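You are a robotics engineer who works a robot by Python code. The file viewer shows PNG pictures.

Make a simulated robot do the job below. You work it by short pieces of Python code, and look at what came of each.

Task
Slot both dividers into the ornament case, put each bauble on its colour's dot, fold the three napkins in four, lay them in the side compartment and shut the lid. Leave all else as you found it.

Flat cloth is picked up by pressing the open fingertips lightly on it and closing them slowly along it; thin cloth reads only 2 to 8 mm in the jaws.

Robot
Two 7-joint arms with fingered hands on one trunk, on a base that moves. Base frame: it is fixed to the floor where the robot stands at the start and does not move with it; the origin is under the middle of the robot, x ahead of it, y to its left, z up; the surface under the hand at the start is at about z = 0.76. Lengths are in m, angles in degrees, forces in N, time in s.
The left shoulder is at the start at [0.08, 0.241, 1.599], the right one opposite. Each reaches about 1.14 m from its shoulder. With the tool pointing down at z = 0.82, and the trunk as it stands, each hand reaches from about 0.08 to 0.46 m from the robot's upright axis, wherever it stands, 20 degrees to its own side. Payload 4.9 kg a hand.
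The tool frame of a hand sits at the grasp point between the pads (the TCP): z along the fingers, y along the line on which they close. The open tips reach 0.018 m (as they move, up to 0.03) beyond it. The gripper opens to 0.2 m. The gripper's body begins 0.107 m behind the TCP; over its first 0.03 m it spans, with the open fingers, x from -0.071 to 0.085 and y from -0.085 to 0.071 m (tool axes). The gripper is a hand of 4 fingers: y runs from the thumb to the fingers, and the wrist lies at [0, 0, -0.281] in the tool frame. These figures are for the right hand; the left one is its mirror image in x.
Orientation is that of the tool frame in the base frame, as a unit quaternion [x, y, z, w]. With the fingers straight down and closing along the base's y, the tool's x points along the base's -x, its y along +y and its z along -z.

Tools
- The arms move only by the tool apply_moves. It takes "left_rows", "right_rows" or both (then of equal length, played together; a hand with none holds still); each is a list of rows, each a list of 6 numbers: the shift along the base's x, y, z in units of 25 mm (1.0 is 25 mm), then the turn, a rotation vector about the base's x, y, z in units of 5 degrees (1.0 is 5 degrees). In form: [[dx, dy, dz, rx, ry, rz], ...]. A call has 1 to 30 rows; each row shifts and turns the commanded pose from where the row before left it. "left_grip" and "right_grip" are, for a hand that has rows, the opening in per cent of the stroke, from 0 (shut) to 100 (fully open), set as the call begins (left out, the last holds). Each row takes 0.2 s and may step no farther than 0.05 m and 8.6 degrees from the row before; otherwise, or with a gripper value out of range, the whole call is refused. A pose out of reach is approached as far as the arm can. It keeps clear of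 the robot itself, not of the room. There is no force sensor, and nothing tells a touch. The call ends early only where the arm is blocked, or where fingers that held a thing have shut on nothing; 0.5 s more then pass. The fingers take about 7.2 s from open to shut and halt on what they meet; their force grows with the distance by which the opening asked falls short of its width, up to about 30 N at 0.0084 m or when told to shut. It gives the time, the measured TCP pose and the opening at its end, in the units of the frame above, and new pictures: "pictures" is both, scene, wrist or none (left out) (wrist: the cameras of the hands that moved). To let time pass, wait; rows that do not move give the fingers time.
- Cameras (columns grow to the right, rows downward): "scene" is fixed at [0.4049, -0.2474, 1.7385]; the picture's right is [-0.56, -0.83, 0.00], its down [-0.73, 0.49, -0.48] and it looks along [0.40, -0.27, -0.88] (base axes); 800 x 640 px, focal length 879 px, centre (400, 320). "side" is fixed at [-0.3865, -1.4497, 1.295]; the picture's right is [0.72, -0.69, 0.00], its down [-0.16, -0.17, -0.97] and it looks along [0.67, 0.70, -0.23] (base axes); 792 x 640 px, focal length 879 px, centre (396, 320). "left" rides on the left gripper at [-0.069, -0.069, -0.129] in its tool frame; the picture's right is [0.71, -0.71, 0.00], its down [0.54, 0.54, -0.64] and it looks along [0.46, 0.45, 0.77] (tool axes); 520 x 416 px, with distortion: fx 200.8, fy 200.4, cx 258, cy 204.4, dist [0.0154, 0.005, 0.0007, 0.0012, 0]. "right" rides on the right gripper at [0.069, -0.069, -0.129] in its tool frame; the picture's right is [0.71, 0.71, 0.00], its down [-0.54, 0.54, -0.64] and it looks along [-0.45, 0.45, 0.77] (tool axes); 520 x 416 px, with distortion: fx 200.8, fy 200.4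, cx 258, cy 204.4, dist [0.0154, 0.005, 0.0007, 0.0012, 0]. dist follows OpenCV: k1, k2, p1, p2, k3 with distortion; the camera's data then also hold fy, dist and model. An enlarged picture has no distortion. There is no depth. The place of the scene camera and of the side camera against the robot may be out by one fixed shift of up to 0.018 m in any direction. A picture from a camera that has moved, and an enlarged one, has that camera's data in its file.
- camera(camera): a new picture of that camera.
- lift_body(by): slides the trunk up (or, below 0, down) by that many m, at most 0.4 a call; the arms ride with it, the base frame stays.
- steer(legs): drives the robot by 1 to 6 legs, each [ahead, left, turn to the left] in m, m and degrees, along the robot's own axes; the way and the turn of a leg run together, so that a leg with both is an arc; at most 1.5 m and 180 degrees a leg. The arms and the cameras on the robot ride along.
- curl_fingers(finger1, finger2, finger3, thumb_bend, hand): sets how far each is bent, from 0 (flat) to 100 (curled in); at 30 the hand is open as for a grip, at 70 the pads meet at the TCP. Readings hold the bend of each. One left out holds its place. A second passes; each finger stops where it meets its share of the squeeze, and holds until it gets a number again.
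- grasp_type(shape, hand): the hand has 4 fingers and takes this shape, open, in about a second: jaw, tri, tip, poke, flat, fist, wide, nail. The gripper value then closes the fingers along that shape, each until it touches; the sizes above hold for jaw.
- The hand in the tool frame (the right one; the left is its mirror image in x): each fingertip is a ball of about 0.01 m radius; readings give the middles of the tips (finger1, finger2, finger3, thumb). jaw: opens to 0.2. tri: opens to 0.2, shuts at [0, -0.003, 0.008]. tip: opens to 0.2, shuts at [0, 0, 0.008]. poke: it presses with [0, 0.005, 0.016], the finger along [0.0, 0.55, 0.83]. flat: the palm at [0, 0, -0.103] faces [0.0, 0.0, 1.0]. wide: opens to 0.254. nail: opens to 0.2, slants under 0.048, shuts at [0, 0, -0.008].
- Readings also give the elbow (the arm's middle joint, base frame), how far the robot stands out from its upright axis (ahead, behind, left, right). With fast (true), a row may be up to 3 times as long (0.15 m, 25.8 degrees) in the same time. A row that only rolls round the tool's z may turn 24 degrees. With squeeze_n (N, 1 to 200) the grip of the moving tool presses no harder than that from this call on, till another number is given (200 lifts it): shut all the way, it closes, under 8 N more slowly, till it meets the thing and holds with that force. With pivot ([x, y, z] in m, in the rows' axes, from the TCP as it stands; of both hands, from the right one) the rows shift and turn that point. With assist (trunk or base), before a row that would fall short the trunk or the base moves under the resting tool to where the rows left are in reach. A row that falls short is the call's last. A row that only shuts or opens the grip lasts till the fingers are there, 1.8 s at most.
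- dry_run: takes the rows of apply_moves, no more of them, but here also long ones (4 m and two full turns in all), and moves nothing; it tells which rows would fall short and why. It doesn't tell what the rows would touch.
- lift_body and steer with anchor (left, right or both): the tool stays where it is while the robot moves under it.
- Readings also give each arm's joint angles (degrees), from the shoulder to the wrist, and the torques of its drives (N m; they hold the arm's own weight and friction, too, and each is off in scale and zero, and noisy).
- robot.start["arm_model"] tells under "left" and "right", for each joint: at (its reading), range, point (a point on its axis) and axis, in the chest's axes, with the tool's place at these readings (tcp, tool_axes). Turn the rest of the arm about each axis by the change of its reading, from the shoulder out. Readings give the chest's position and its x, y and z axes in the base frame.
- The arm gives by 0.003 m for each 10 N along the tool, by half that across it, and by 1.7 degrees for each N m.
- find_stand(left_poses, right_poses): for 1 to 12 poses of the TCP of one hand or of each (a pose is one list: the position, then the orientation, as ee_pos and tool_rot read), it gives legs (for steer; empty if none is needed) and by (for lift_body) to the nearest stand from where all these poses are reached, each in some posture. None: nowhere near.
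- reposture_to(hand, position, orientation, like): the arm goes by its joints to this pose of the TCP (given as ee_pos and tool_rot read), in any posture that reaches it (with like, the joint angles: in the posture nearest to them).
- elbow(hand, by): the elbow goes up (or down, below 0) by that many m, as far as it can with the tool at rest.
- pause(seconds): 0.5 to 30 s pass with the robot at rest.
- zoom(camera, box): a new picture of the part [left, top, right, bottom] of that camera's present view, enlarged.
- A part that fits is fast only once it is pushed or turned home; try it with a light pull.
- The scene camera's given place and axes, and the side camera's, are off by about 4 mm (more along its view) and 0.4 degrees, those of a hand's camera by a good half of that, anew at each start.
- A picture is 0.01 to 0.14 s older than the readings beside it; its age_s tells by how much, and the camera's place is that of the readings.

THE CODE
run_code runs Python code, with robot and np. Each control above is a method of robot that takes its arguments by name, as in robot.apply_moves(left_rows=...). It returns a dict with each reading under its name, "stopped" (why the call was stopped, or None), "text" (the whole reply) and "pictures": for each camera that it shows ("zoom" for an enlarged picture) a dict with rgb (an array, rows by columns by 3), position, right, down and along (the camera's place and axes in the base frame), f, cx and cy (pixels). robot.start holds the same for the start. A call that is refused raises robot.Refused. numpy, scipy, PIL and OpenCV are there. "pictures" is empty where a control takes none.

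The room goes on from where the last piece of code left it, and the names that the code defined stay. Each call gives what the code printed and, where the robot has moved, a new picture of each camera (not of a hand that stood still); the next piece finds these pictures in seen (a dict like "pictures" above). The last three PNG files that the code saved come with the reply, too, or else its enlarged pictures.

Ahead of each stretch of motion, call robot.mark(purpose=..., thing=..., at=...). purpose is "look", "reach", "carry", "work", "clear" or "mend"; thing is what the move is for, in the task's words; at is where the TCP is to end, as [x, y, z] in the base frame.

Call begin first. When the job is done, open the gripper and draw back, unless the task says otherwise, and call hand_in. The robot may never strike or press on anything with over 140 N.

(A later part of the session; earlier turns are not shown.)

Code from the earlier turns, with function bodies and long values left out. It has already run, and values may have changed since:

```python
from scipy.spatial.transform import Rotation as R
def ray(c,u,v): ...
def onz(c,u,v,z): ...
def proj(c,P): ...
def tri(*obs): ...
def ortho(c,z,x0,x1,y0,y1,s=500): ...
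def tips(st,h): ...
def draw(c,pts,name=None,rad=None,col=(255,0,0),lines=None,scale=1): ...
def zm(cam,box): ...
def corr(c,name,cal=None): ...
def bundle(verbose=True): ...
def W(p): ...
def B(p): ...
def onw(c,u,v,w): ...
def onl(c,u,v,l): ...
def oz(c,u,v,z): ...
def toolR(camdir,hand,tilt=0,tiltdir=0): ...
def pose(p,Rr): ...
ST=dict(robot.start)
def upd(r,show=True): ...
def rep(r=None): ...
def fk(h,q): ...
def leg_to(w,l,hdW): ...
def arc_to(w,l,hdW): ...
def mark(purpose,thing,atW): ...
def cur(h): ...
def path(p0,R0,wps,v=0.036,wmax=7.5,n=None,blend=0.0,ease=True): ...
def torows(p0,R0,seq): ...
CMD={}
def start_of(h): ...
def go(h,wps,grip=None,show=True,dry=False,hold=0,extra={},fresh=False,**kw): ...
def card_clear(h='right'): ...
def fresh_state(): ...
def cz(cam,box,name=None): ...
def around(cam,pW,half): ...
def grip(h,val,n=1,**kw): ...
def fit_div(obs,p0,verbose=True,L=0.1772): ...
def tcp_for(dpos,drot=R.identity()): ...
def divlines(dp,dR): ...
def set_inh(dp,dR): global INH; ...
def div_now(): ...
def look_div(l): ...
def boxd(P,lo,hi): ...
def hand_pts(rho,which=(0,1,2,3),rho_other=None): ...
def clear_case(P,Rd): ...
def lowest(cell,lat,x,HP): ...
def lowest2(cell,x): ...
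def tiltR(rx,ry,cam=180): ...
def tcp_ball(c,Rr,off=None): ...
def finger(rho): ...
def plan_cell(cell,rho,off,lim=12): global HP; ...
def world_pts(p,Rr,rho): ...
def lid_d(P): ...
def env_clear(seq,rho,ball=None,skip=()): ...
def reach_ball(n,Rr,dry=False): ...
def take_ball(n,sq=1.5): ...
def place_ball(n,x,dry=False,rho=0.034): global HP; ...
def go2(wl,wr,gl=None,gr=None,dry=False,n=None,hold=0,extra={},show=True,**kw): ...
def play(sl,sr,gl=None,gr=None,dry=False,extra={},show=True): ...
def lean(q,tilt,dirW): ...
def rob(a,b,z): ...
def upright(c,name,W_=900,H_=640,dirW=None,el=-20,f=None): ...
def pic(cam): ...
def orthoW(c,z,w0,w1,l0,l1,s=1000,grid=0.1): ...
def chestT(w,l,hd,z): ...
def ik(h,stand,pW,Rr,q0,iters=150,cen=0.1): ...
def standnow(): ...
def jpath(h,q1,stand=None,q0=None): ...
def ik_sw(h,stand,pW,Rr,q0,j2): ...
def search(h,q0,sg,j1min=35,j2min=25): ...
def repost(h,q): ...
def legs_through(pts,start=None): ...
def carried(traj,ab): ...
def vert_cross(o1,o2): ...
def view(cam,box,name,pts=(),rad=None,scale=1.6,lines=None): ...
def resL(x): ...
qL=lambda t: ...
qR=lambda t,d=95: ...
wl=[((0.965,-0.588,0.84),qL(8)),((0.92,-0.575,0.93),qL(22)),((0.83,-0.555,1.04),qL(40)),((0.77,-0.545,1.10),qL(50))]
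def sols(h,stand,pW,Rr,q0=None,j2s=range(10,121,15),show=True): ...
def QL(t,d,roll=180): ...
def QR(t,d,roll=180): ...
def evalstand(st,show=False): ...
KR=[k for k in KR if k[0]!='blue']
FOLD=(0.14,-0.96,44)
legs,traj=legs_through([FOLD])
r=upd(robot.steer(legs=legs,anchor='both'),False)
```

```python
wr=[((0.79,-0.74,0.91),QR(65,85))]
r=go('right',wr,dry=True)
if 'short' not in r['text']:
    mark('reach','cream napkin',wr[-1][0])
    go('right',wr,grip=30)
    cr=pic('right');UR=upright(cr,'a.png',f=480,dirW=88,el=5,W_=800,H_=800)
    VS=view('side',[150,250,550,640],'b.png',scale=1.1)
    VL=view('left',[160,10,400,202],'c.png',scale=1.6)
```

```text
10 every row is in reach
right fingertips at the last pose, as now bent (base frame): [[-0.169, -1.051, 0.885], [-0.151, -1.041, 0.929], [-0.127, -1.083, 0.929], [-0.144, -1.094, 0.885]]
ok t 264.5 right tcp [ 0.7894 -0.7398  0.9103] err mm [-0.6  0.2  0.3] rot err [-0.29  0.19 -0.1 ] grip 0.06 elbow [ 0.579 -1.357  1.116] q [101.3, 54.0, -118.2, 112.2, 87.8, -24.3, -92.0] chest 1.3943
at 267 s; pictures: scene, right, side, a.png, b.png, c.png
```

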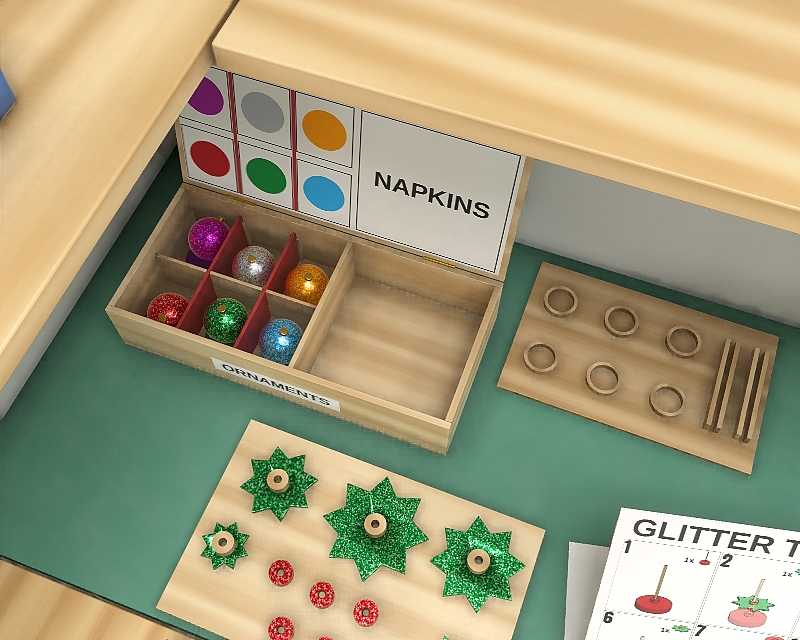

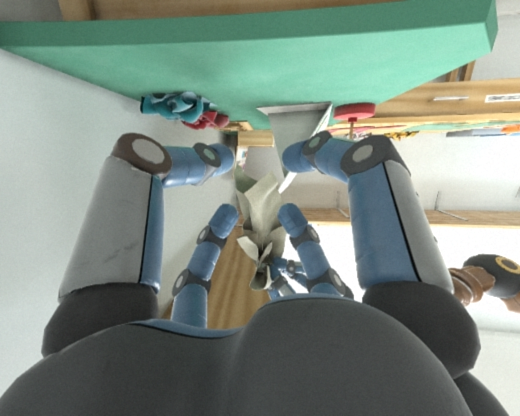

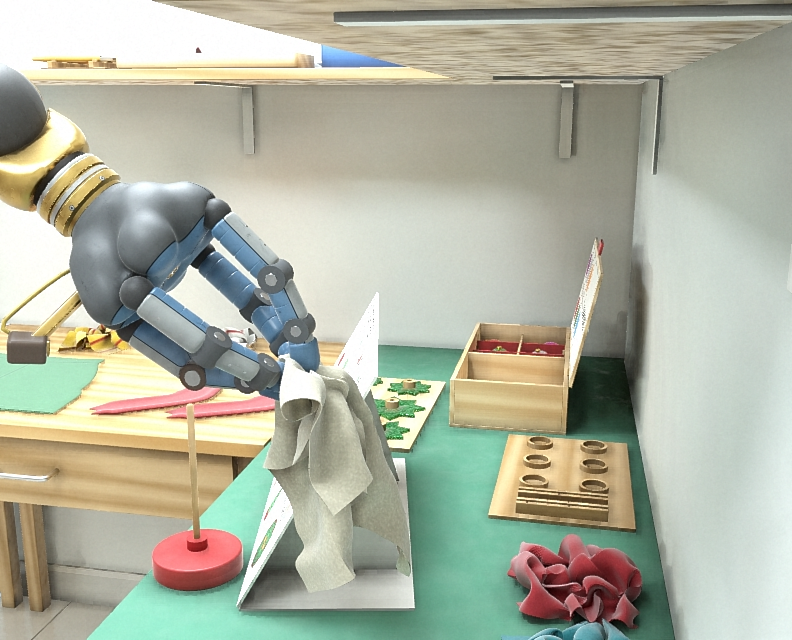

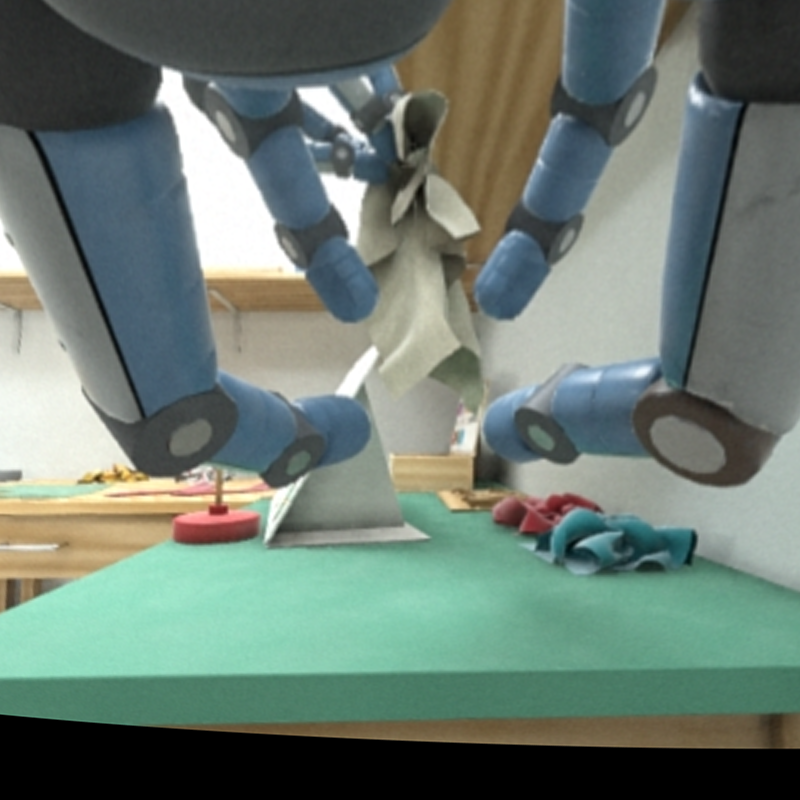

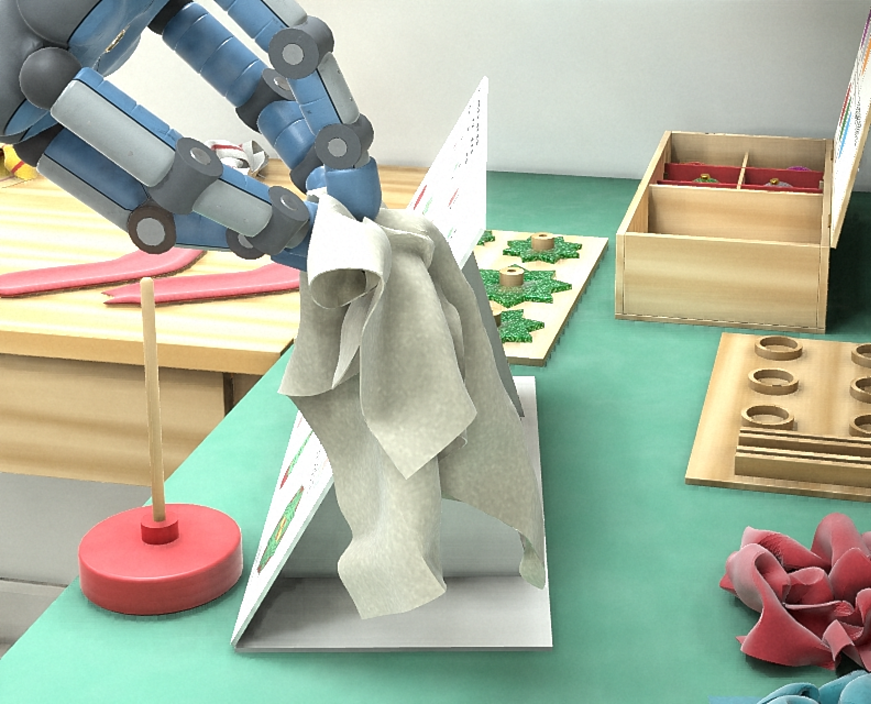

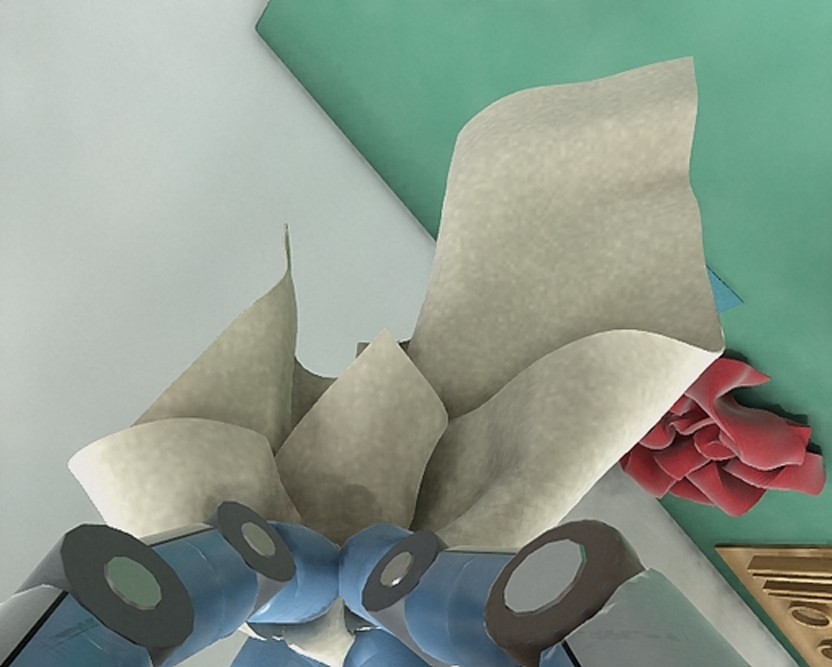

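```python
def T3(n,*obs):
    X,e=tri(*obs);X=W(X);print(n,X.round(4),(np.array(e)*1000).round(1),'d from L',round(np.linalg.norm(X-cur('left')[0]),3),'R',round(np.linalg.norm(X-cur('right')[0]),3));return X
K1=T3('K1',(VS,362,617),(VL,692,57),(UR,397,400))
K2=T3('K2',(VS,405,478),(VL,286,224),(UR,478,230))
T3('K2b',(VS,405,478),(VL,286,224))
K3=T3('K3',(VS,541,588),(UR,472,412))
K4=T3('K4',(VS,333,390),(VL,385,330),(UR,393,222))
T3('K1a',(VS,446,592),(VL,458,135),(UR,463,347))
T3('K1b',(VS,338,567),(VL,690,185),(UR,379,367))
T3('e',(VS,279,392),(VL,722,351))
VR=view('right',[215,150,315,300],'a.png',scale=1.6)
VS2=view('side',[250,340,430,610],'b.png',scale=1.2)
```

```text
K1 [ 0.7837 -0.5349  0.9077] [1.3 1.9 2.5] d from L 0.193 R 0.205
K2 [ 0.8276 -0.5999  1.0094] [5.9 6.2 9.3] d from L 0.119 R 0.176
K2b [ 0.8205 -0.5966  1.0086] [0.8 0.8] d from L 0.115 R 0.176
K3 [ 0.8538 -0.4819  0.902 ] [0.6 0.6] d from L 0.225 R 0.266
K4 [ 0.7829 -0.57    1.0317] [0.7 0.3 0.6] d from L 0.073 R 0.209
K1a [ 0.8297 -0.5672  0.9424] [1.9 2.5 1.9] d from L 0.169 R 0.18
K1b [ 0.7726 -0.5234  0.9339] [7.9 7.3 1.1] d from L 0.167 R 0.218
e [ 0.7391 -0.514   1.0031] [0.9 0.9] d from L 0.107 R 0.249
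at 271 s; pictures: a.png, b.png
```

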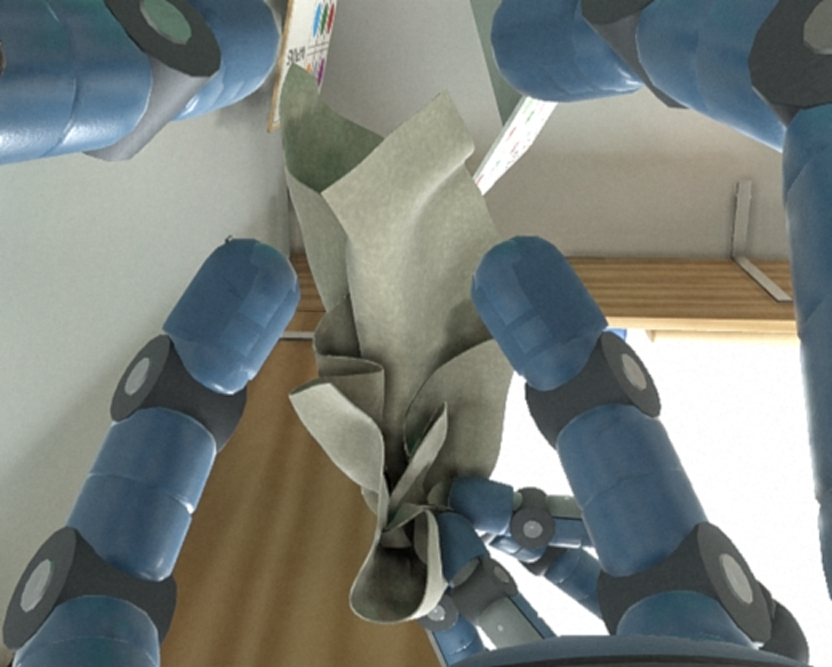

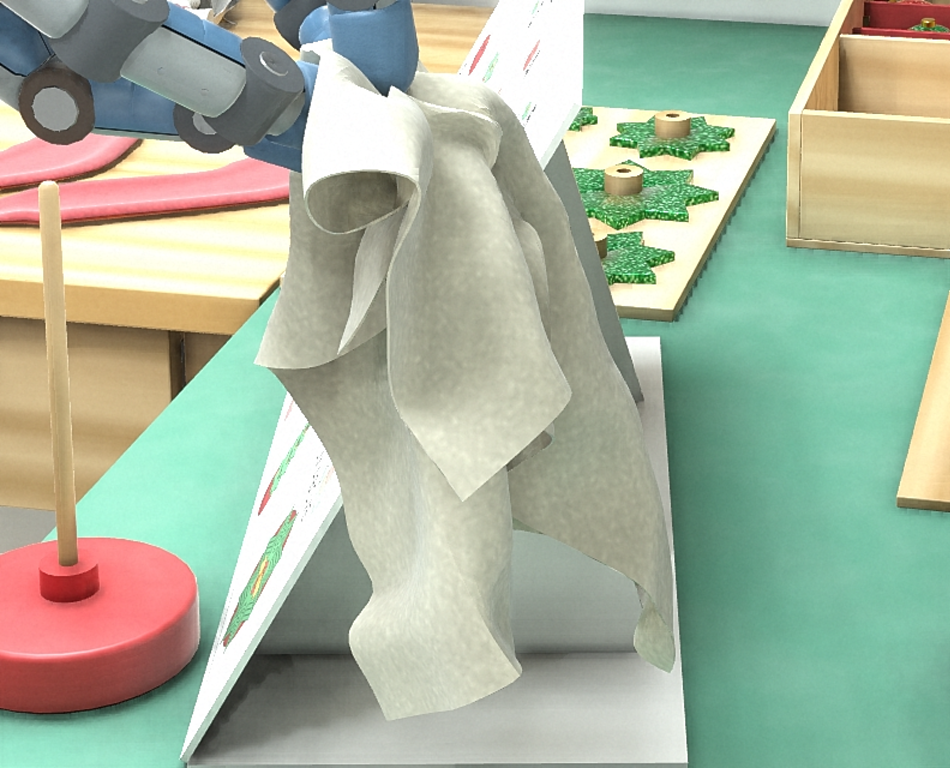

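```python
K2=T3('K2',(VS2,463,500),(VL,286,224))
print('in VR',proj(VR,B(K2)))
a=T3('a',(VS2,570,390),(VL,296,360));print(proj(VR,B(a)))
a=T3('a2',(VS2,570,390),(VR,290,396));print(proj(VL,B(a)))
b=T3('b',(VS2,400,410),(VR,362,490));print(proj(VL,B(b)))
b=T3('b2',(VS2,400,410),(VL,282,280));print(proj(VR,B(b)))
VR=view('right',[235,215,285,275],'a.png',scale=1.6,pts=[K2])
VL=view('left',[190,60,270,150],'b.png',scale=1.6,pts=[K2])
```

```text
K2 [ 0.8222 -0.5963  1.0077] [0.9 0.9] d from L 0.116 R 0.176
in VR [331.6411 378.426 ]
a [ 0.8431 -0.5697  1.0262] [2.1 2.1] d from L 0.106 R 0.213
[290.6472 393.0829]
a2 [ 0.8437 -0.5686  1.0279] [0. 0.] d from L 0.105 R 0.215
[293.679  374.3722]
b [ 0.811  -0.6155  1.0407] [1.9 1.9] d from L 0.099 R 0.181
[173.6671 257.0623]
b2 [ 0.8055 -0.5924  1.0289] [0.5 0.5] d from L 0.091 R 0.19
[378.3691 428.0905]
at 276 s; pictures: a.png, b.png
```

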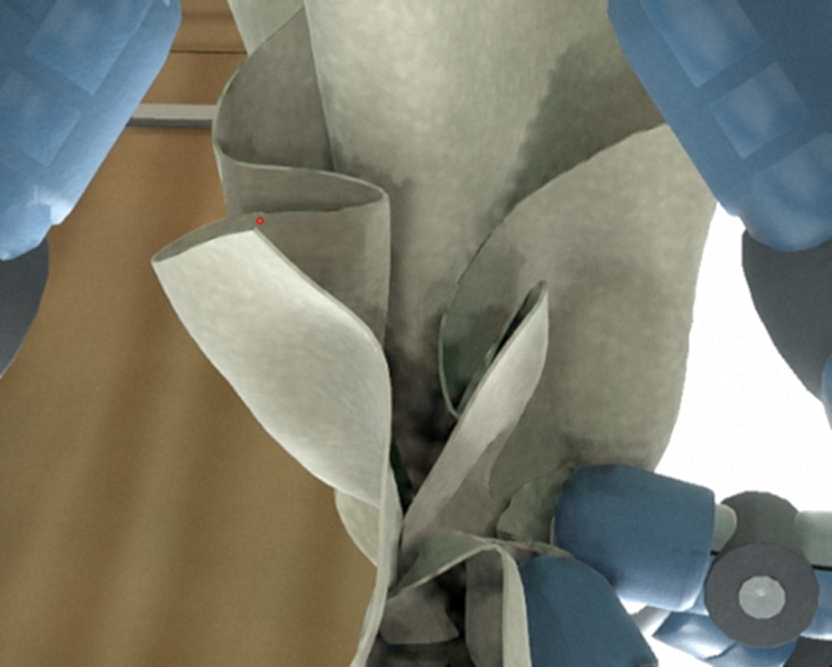

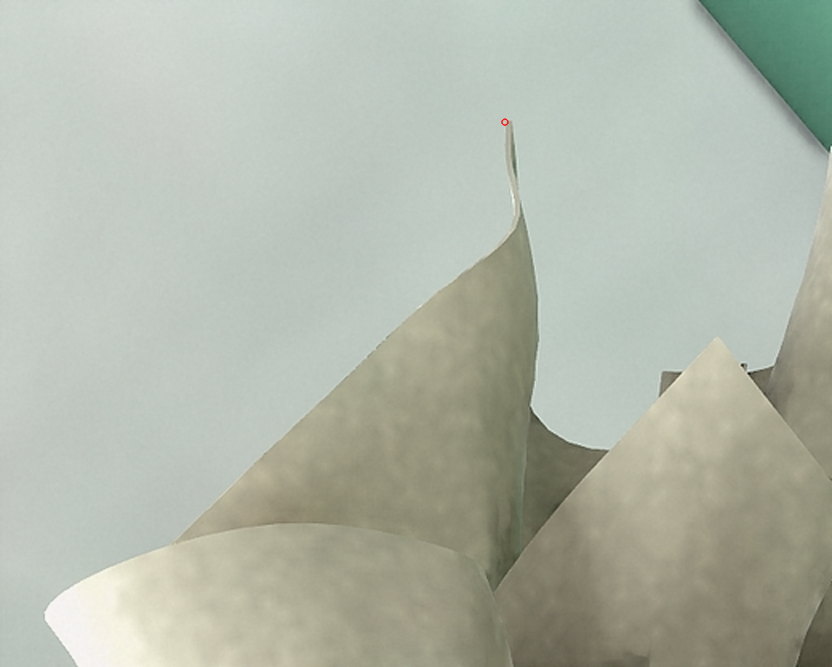

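```python
def hand_spheres(h,p,q,op=0.05):
    S=[]
    for a in np.radians(np.arange(0,360,45)): S.append((0.05*np.cos(a),0.05*np.sin(a),-0.135,0.035))
    S+=[(0,0,-0.19,0.052),(0,0,-0.235,0.056),(0,0,-0.281,0.056)]
    sx=1 if h=='right' else -1
    S+=[(sx*0.072,-0.072,-0.135,0.024),(sx*0.07,-0.07,-0.175,0.012)]
    rt=0.01+op/2;rk=0.052+op*0.3;rm=(rt+rk)/2+0.002
    for ux,uy in((1,0),(-1,0),(0,1),(0,-1)):
        for r_,z,rr in((rt,0.008,0.01),(rm,-0.017,0.012),(rk,-0.045,0.014),((rk+0.055)/2,-0.08,0.013)): S.append((ux*r_,uy*r_,z,rr))
    S=np.array(S);return np.array(p)+W(q.apply(S[:,:3])),S[:,3]
def boxd(P,lo,hi):
    d=np.maximum(np.array(lo)-P,P-np.array(hi));return np.linalg.norm(np.maximum(d,0),axis=1)+np.minimum(d.max(1),0)
u_,v_=np.meshgrid(np.linspace(0,1,30),np.linspace(0,1,25));u_=u_.ravel()[:,None];v_=v_.ravel()[:,None]
def quad(a,b,c,d): return (np.array(a)*(1-u_)+np.array(b)*u_)*(1-v_)+(np.array(c)*(1-u_)+np.array(d)*u_)*v_
CARDP=np.vstack([quad((0.643,-0.35,0.761),(0.548,0.055,0.761),(0.79,-0.32,1.026),(0.7027,0.09,1.026)),quad((0.829,-0.305,0.761),(0.742,0.10,0.761),(0.79,-0.32,1.026),(0.7027,0.09,1.026))])
PEGNOW=np.array([0.561,-0.275])
def room_clear(P,r):
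    d={}
    d['table']=(np.maximum(boxd(P,(0.508,-0.642,0.73),(1.096,0.77,0.761)),-1)-r).min()
    d['shelf']=(boxd(P,(0.758,-0.73,1.32),(1.2,0.8,1.38))-r).min()
    d['wall']=(1.105-P[:,0]-r).min()
    d['card']=(np.linalg.norm(P[:,None]-CARDP[None],axis=2).min(1)-r).min()
    d['peg']=(np.linalg.norm(np.c_[P[:,:2]-PEGNOW,np.maximum(P[:,2]-0.963,0)],axis=1)-r-0.004).min()
    return d
def check(sl=None,sr=None,ol=0.05,orr=0.05):
    out={}
    n=max(len(sl or []),len(sr or []))
    sl=sl or [cur('left')]*n;sr=sr or [cur('right')]*n
    for i in range(n):
        A=hand_spheres('left',*sl[i],ol);Bq=hand_spheres('right',*sr[i],orr)
        for h,S in(('L',A),('R',Bq)):
            for k,v in room_clear(*S).items():
                if v<out.get(h+k,(9,))[0]: out[h+k]=(round(float(v),3),i)
        v=(np.linalg.norm(A[0][:,None]-Bq[0][None],axis=2)-A[1][:,None]-Bq[1][None]).min()
        if v<out.get('LR',(9,))[0]: out['LR']=(round(float(v),3),i)
    print('clear:',{k:v for k,v in out.items() if v[0]<0.08});return out
def plan2(wl,wr,n=None,**kw):
    pl,ql=start_of('left');pr,qr=start_of('right')
    N=n or max(len(path(pl,ql,wl,**kw)),len(path(pr,qr,wr,**kw)))
    return path(pl,ql,wl,n=N,**kw),path(pr,qr,wr,n=N,**kw)
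def rotz(q,a): return R.from_euler('z',a,degrees=True)*q
def dryq(sl=None,sr=None):
    a={}
    if sl: a['left_rows']=torows(*start_of('left'),sl)[:30]
    if sr: a['right_rows']=torows(*start_of('right'),sr)[:30]
    t=robot.dry_run(**a)['text'];t='\n'.join(x for x in t.split('\n') if 'fingertips' not in x);print(len(sl or sr),t);return 'short' not in t
wl=[((0.73,-0.555,1.19),rotz(cur('left')[1],-48))]
wr=[((0.765,-0.64,0.965),QR(128,98))]
sl,sr=plan2(wl,wr);check(sl,sr,0,0.05);dryq(sl,sr)
```

```text
clear: {'Lshelf': (0.03, 9), 'Rtable': (0.034, 9)}
10 every row is in reach
at 277 s; pictures: scene, side
```

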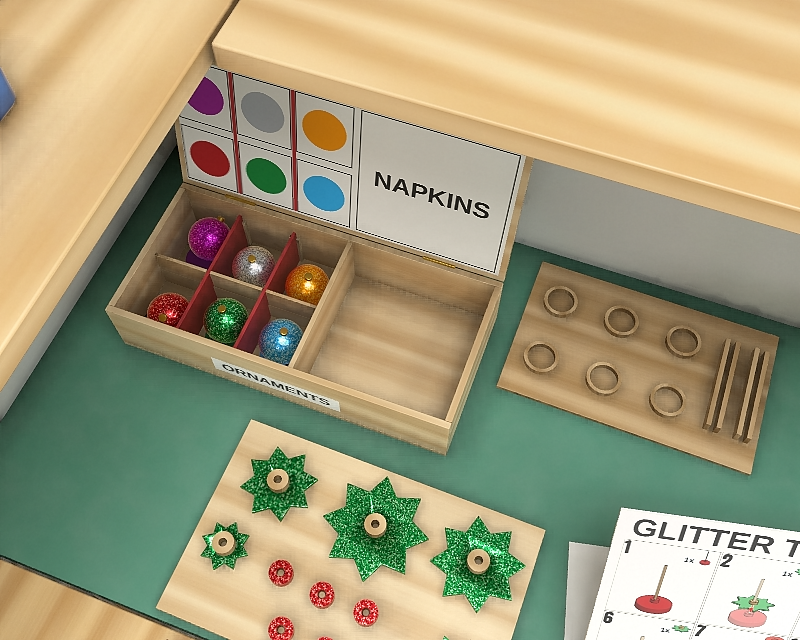

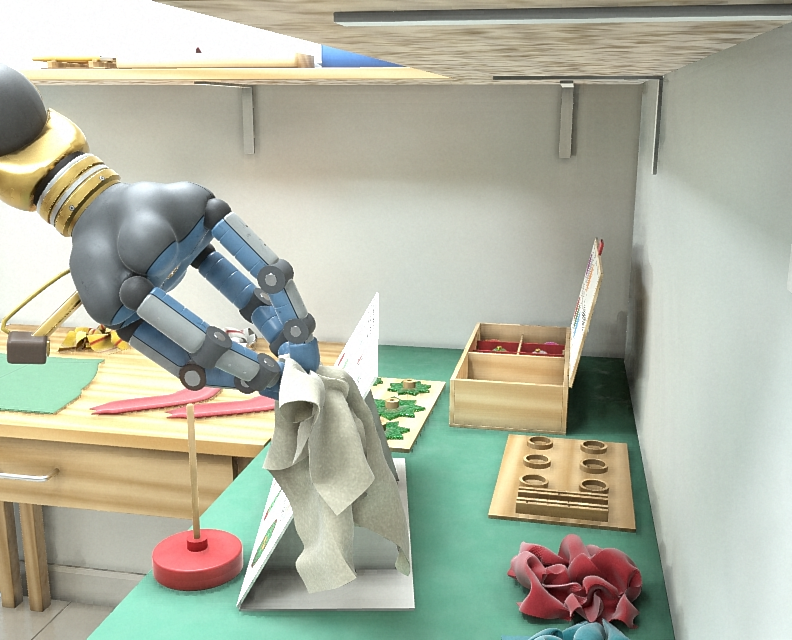

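```python
mark('reach','cream napkin',wr[-1][0])
play(sl,sr,gr=25)
VS=view('side',[180,230,440,540],'a.png',scale=1.1)
VL=view('left',[160,10,400,202],'b.png',scale=1.6)
VR=view('right',[170,90,350,260],'c.png',scale=1.6)
```

```text
ok t 280.0 chest 1.3933
  left tcp [ 0.7307 -0.5563  1.1892] err mm [ 0.7 -1.3 -0.8] rot 0.4 grip 0.0005 elbow [ 0.172 -0.324  1.285] q [31.6, 74.9, -77.9, 97.4, 97.7, -58.0, -33.4]
  right tcp [ 0.7649 -0.6404  0.9648] err mm [-0.1 -0.4 -0.2] rot 0.1 grip 0.0503 elbow [ 0.505 -1.105  0.969] q [68.8, 17.0, -73.5, 64.8, 155.5, -77.8, -172.1]
at 280 s; pictures: scene, right, left, side, a.png, b.png, c.png
```

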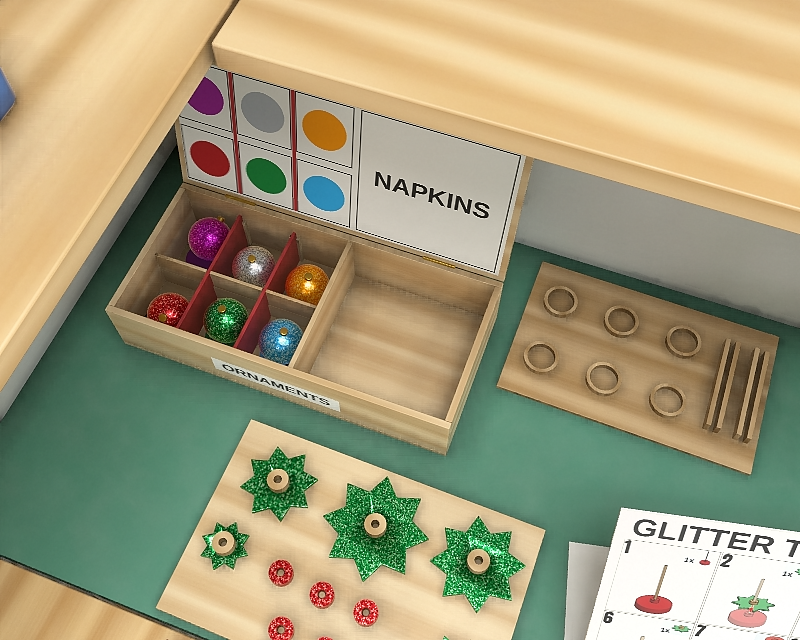

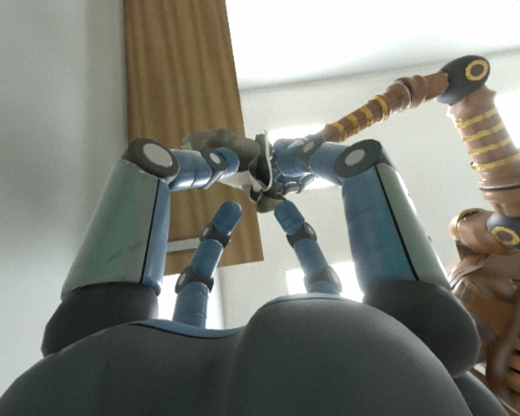

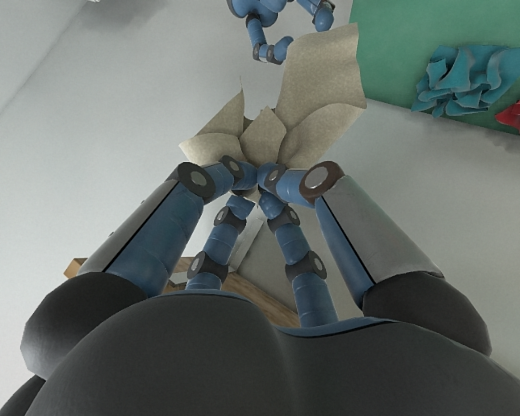

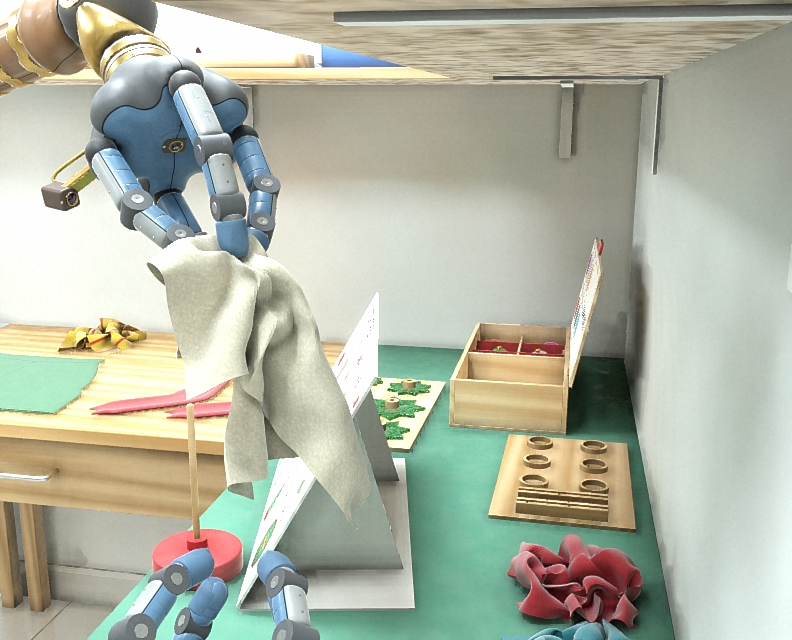

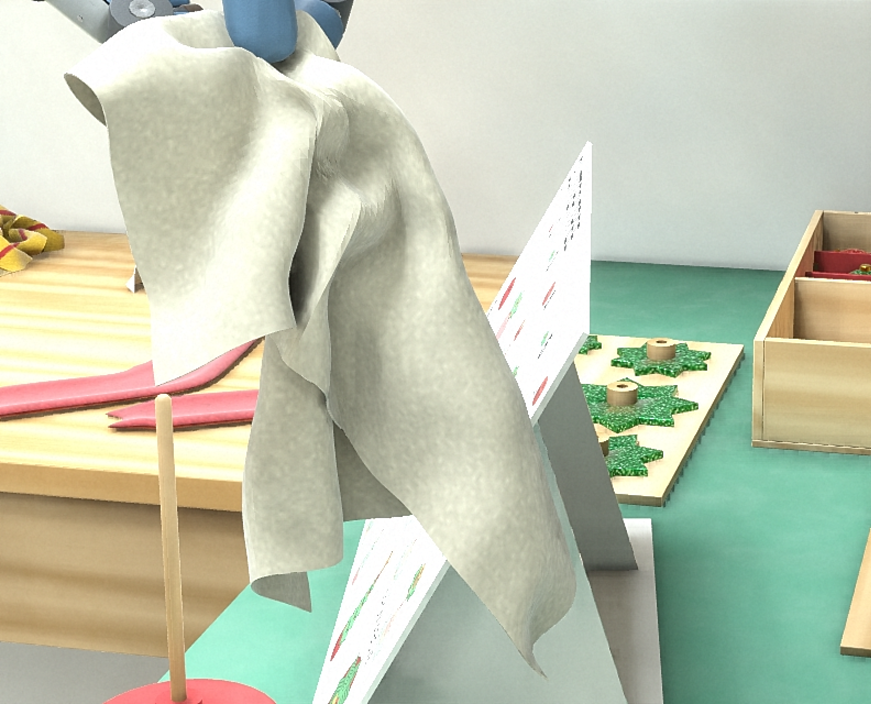

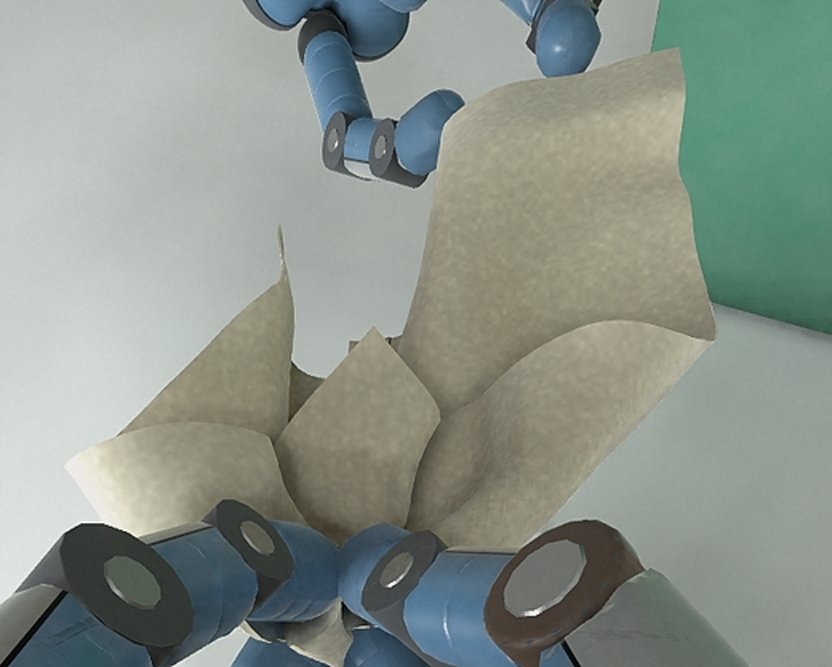

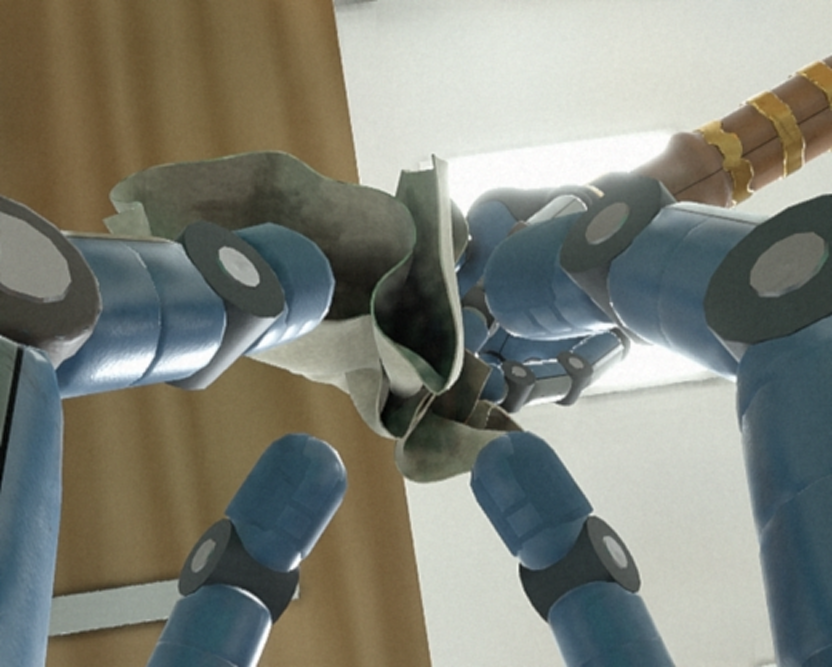

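```python
K1=T3('K1',(VS,311,612),(VL,679,47),(VR,402,171))
Ka=T3('Ka',(VS,252,585),(VR,440,394))
Kb=T3('Kb',(VS,307,572),(VL,681,175),(VR,434,155))
Kc=T3('Kc',(VS,341,560),(VR,373,315))
Kd=T3('Kd',(VS,252,585),(VL,465,108))
print([onl(VL,570,73,l) for l in (-0.56,-0.57,-0.58)])
VR=view('right',[235,120,295,200],'a.png',scale=1.6,pts=[K1,Ka,Kb,Kc])
VS=view('side',[205,440,290,510],'b.png',scale=1.0,pts=[K1,Ka,Kb,Kc])
```

```text
K1 [ 0.7516 -0.5634  0.9972] [2.1 4.7 5. ] d from L 0.193 R 0.085
Ka [ 0.7527 -0.6176  1.033 ] [0.1 0.1] d from L 0.169 R 0.073
Kb [ 0.7502 -0.5508  1.0159] [ 8.5 12.   5.2] d from L 0.174 R 0.104
Kc [ 0.7703 -0.5905  1.0312] [1.3 1.3] d from L 0.166 R 0.083
Kd [ 0.7489 -0.6112  1.0291] [1.3 1.3] d from L 0.17 R 0.072
[array([ 0.6943, -0.56  ,  1.0759]), array([ 0.7136, -0.57  ,  1.052 ]), array([ 0.7329, -0.58  ,  1.0282])]
at 280 s; pictures: a.png, b.png
```

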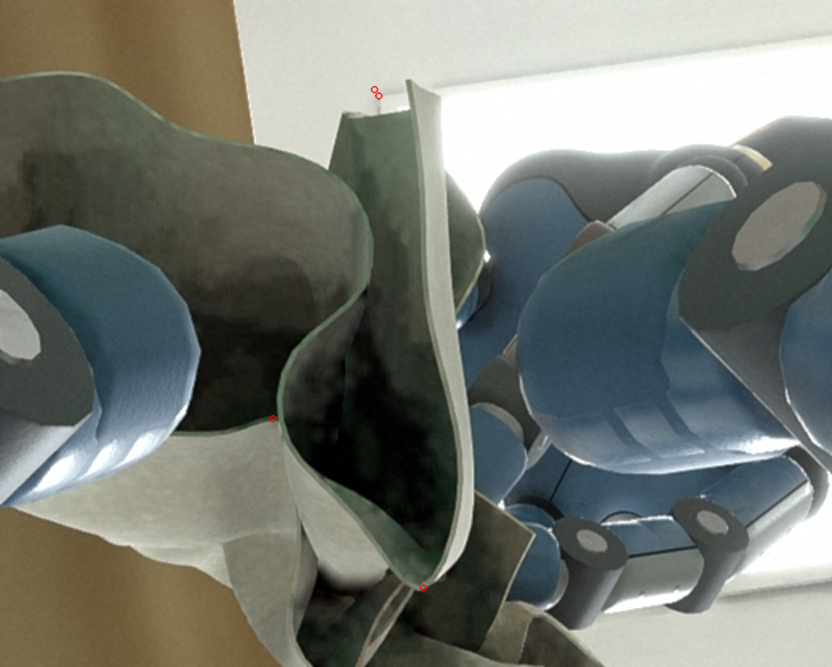

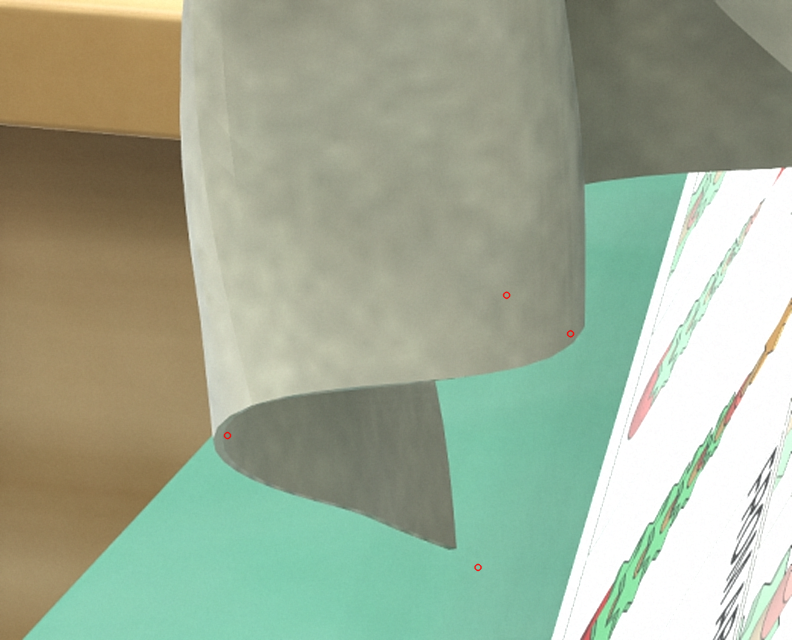

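```python
K1=T3('K1',(VS,456,548),(VL,679,47),(VR,408,80))
Kb=T3('Kb',(VL,681,175),(VR,441,97))
def trace(c1,pl1,c2,pl2):
    "match polyline points of c1 to polyline pl2 in c2 by the epipolar constraint"
    pl2=np.array(pl2,float);d=np.r_[0,np.cumsum(np.linalg.norm(np.diff(pl2,axis=0),axis=1))];t=np.linspace(0,d[-1],150)
    Q=np.c_[np.interp(t,d,pl2[:,0]),np.interp(t,d,pl2[:,1])];out=[]
    for u,v in pl1:
        best=min(((tri((c1,u,v),(c2,*q))) for q in Q),key=lambda x:x[1][0]);out.append(W(best[0]));print((u,v),out[-1].round(4),round(best[1][0]*1000,1))
    return np.array(out)
E1=trace(VR,[(408,80),(418,200),(426,300),(445,390),(458,480),(450,550)],VL,[(679,47),(570,73),(505,85),(465,108),(445,130)])
E2=trace(VR,[(425,588),(380,535),(320,480),(280,420)],VS,[(215,440),(250,402),(330,387),(440,379),(540,362),(583,328)])
E3=trace(VR,[(280,420),(292,355),(340,315),(372,255),(345,190),(270,150)],VS,[(583,328),(585,184),(700,172),(790,166)])
```

```text
K1 [ 0.7477 -0.5616  0.9969] [1.4 1.4 0.3] d from L 0.193 R 0.087
Kb [ 0.7386 -0.5397  1.0427] [2.5 2.5] d from L 0.148 R 0.13
(408, 80) [ 0.7479 -0.5632  0.9948] 0.0
(418, 200) [ 0.7482 -0.5756  1.0018] 0.1
(426, 300) [ 0.7487 -0.5866  1.0077] 0.0
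(445, 390) [ 0.7473 -0.5963  1.0148] 0.0
(458, 480) [ 0.7466 -0.606   1.0232] 0.0
(450, 550) [ 0.7483 -0.613   1.0319] 0.0
(425, 588) [ 0.7525 -0.6176  1.0334] 0.0
(380, 535) [ 0.7576 -0.609   1.0335] 0.0
(320, 480) [ 0.765  -0.6004  1.0315] 0.0
(280, 420) [ 0.7693 -0.5913  1.0301] 0.0
(280, 420) [ 0.7698 -0.5863  1.042 ] 0.6
(292, 355) [ 0.7668 -0.578   1.0383] 0.6
(340, 315) [ 0.7618 -0.5728  1.0359] 3.5
(372, 255) [ 0.7574 -0.5652  1.0325] 5.0
(345, 190) [ 0.7575 -0.5572  1.0292] 2.2
(270, 150) [ 0.7654 -0.5508  1.028 ] 0.0
at 280 s; pictures: none, as the robot has not moved
```

```python
def zax(q): return W(q.as_matrix()[:,2])
q=QR(130,92);C=np.array([0.7472,-0.5685,1.0135]);P=C-0.008*zax(q)
wr=[(P+[0.001,-0.022,-0.03],q),(P,q)]
sr=path(*start_of('right'),wr,v=0.016,blend=0.6)
check(None,sr,0,0.04)
if dryq(None,sr):
    mark('reach','cream napkin',P)
    go('right',wr,grip=15,v=0.016,blend=0.6)
    VS=view('side',[170,400,330,560],'a.png',scale=1.1)
    VR=view('right',[210,130,310,230],'b.png',scale=1.6)
    VL=view('left',[260,0,400,112],'c.png',scale=1.6)
```

```text
clear: {'Lshelf': (0.03, 0), 'Rtable': (0.026, 2)}
7 every row is in reach
ok t 282.2 right tcp [ 0.7471 -0.5747  1.0081] err mm [-0.3 -0.1 -0.3] rot err [-0.05 -0.14 -0.13] grip 0.0295 elbow [ 0.452 -1.051  0.955] q [41.9, 8.0, -40.7, 72.1, 146.3, -70.0, -171.6] chest 1.3934
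at 283 s; pictures: scene, right, side, a.png, b.png, c.png
```

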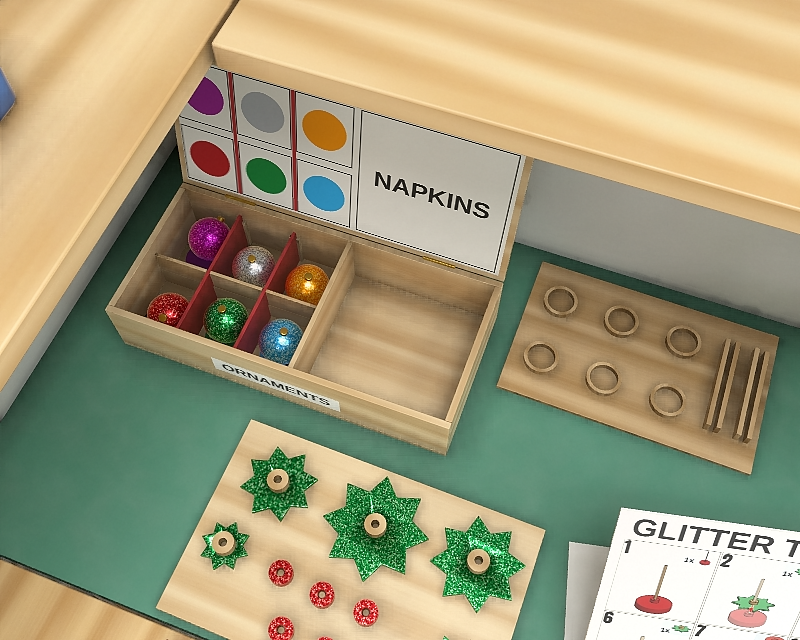

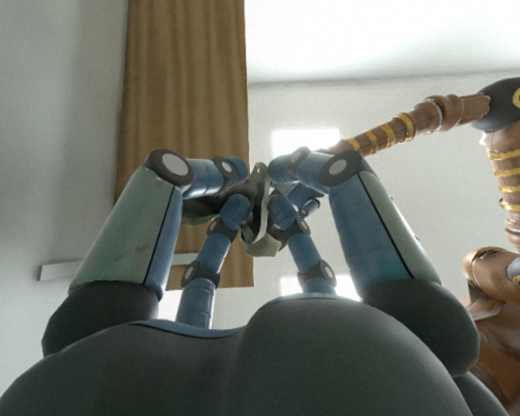

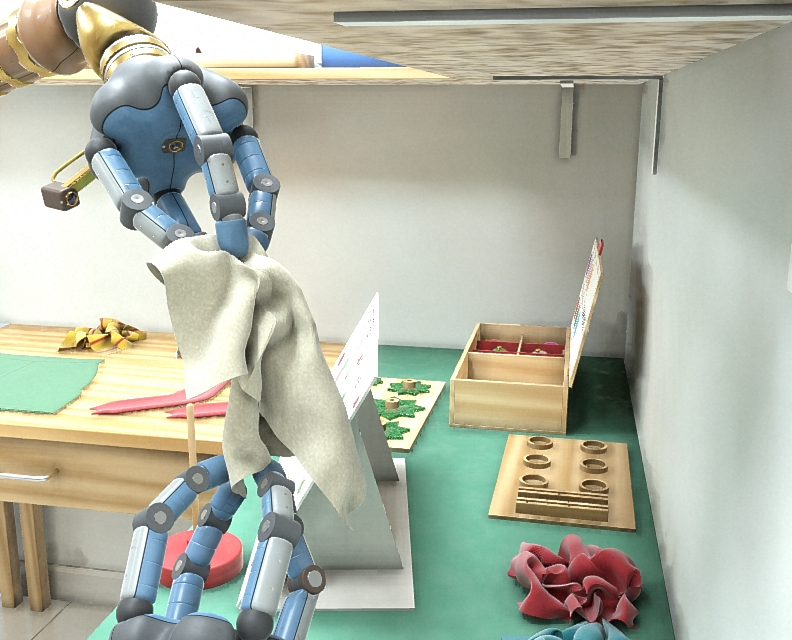

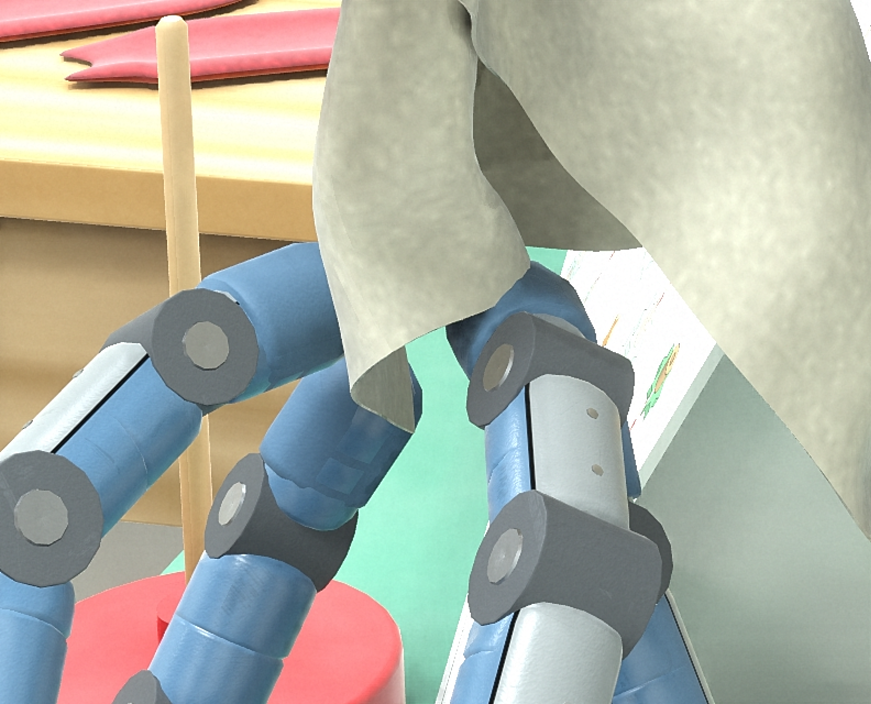

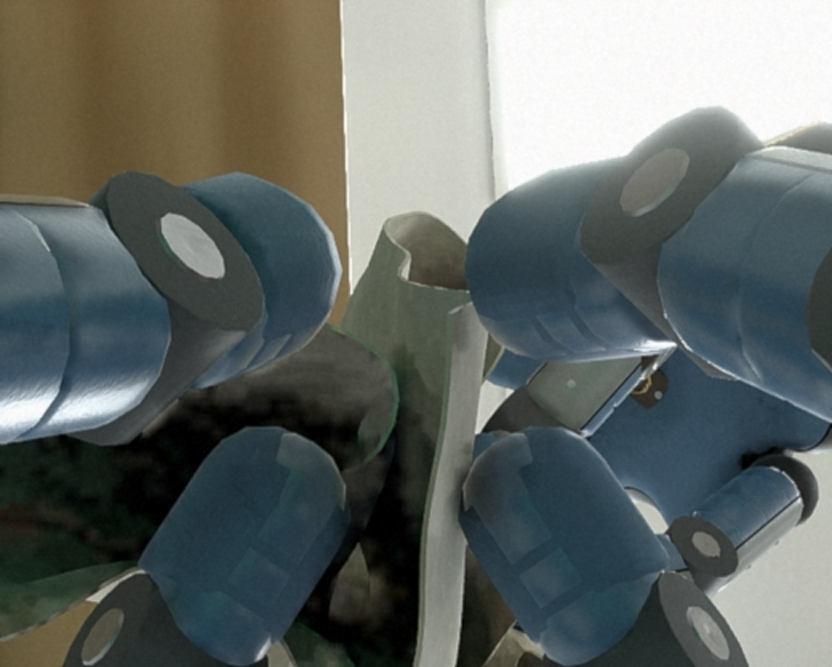

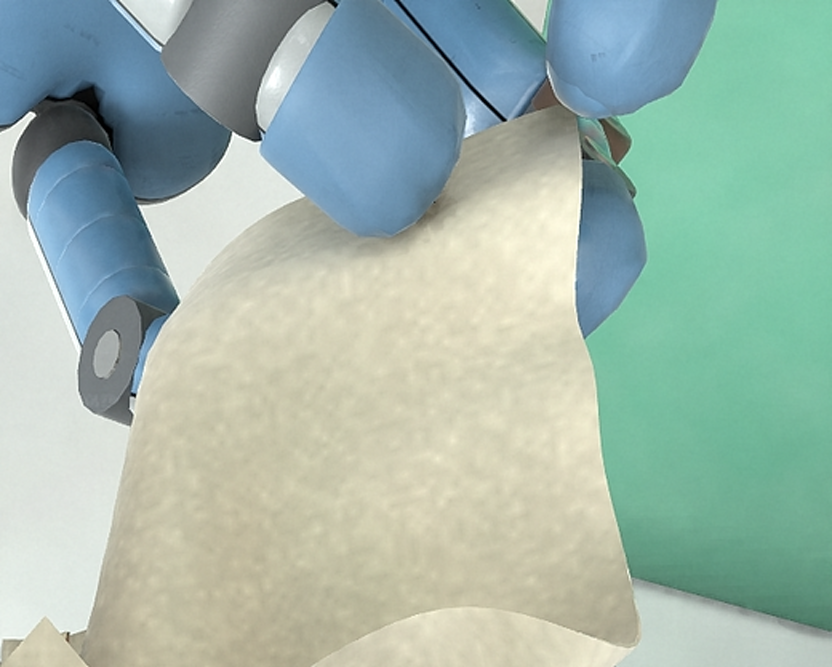

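```python
go('right',[(P+[-0.003,0.002,0.002],None)],grip=0,n=2,hold=4)
print(ST['right_fingertips'],ST['right_bend'])
VS=view('side',[170,400,330,560],'a.png',scale=1.1)
VR=view('right',[210,130,310,230],'b.png',scale=1.6)
VL=view('left',[260,0,400,112],'c.png',scale=1.6)
```

```text
ok t 284.2 right tcp [ 0.7443 -0.5728  1.01  ] err mm [-0.1 -0.2 -0.4] rot err [-0.06 -0.04 -0.18] grip 0.0 elbow [ 0.45  -1.051  0.955] q [41.8, 7.7, -40.7, 72.7, 146.1, -69.5, -171.5] chest 1.3934
[[0.0103, 0.0013, 0.0137], [0.0024, 0.0113, 0.014], [-0.0127, -0.002, 0.014], [0.0008, -0.0116, 0.0103]] [66.0, 66.0, 65.0, 70.0]
at 286 s; pictures: scene, right, side, a.png, b.png, c.png
```

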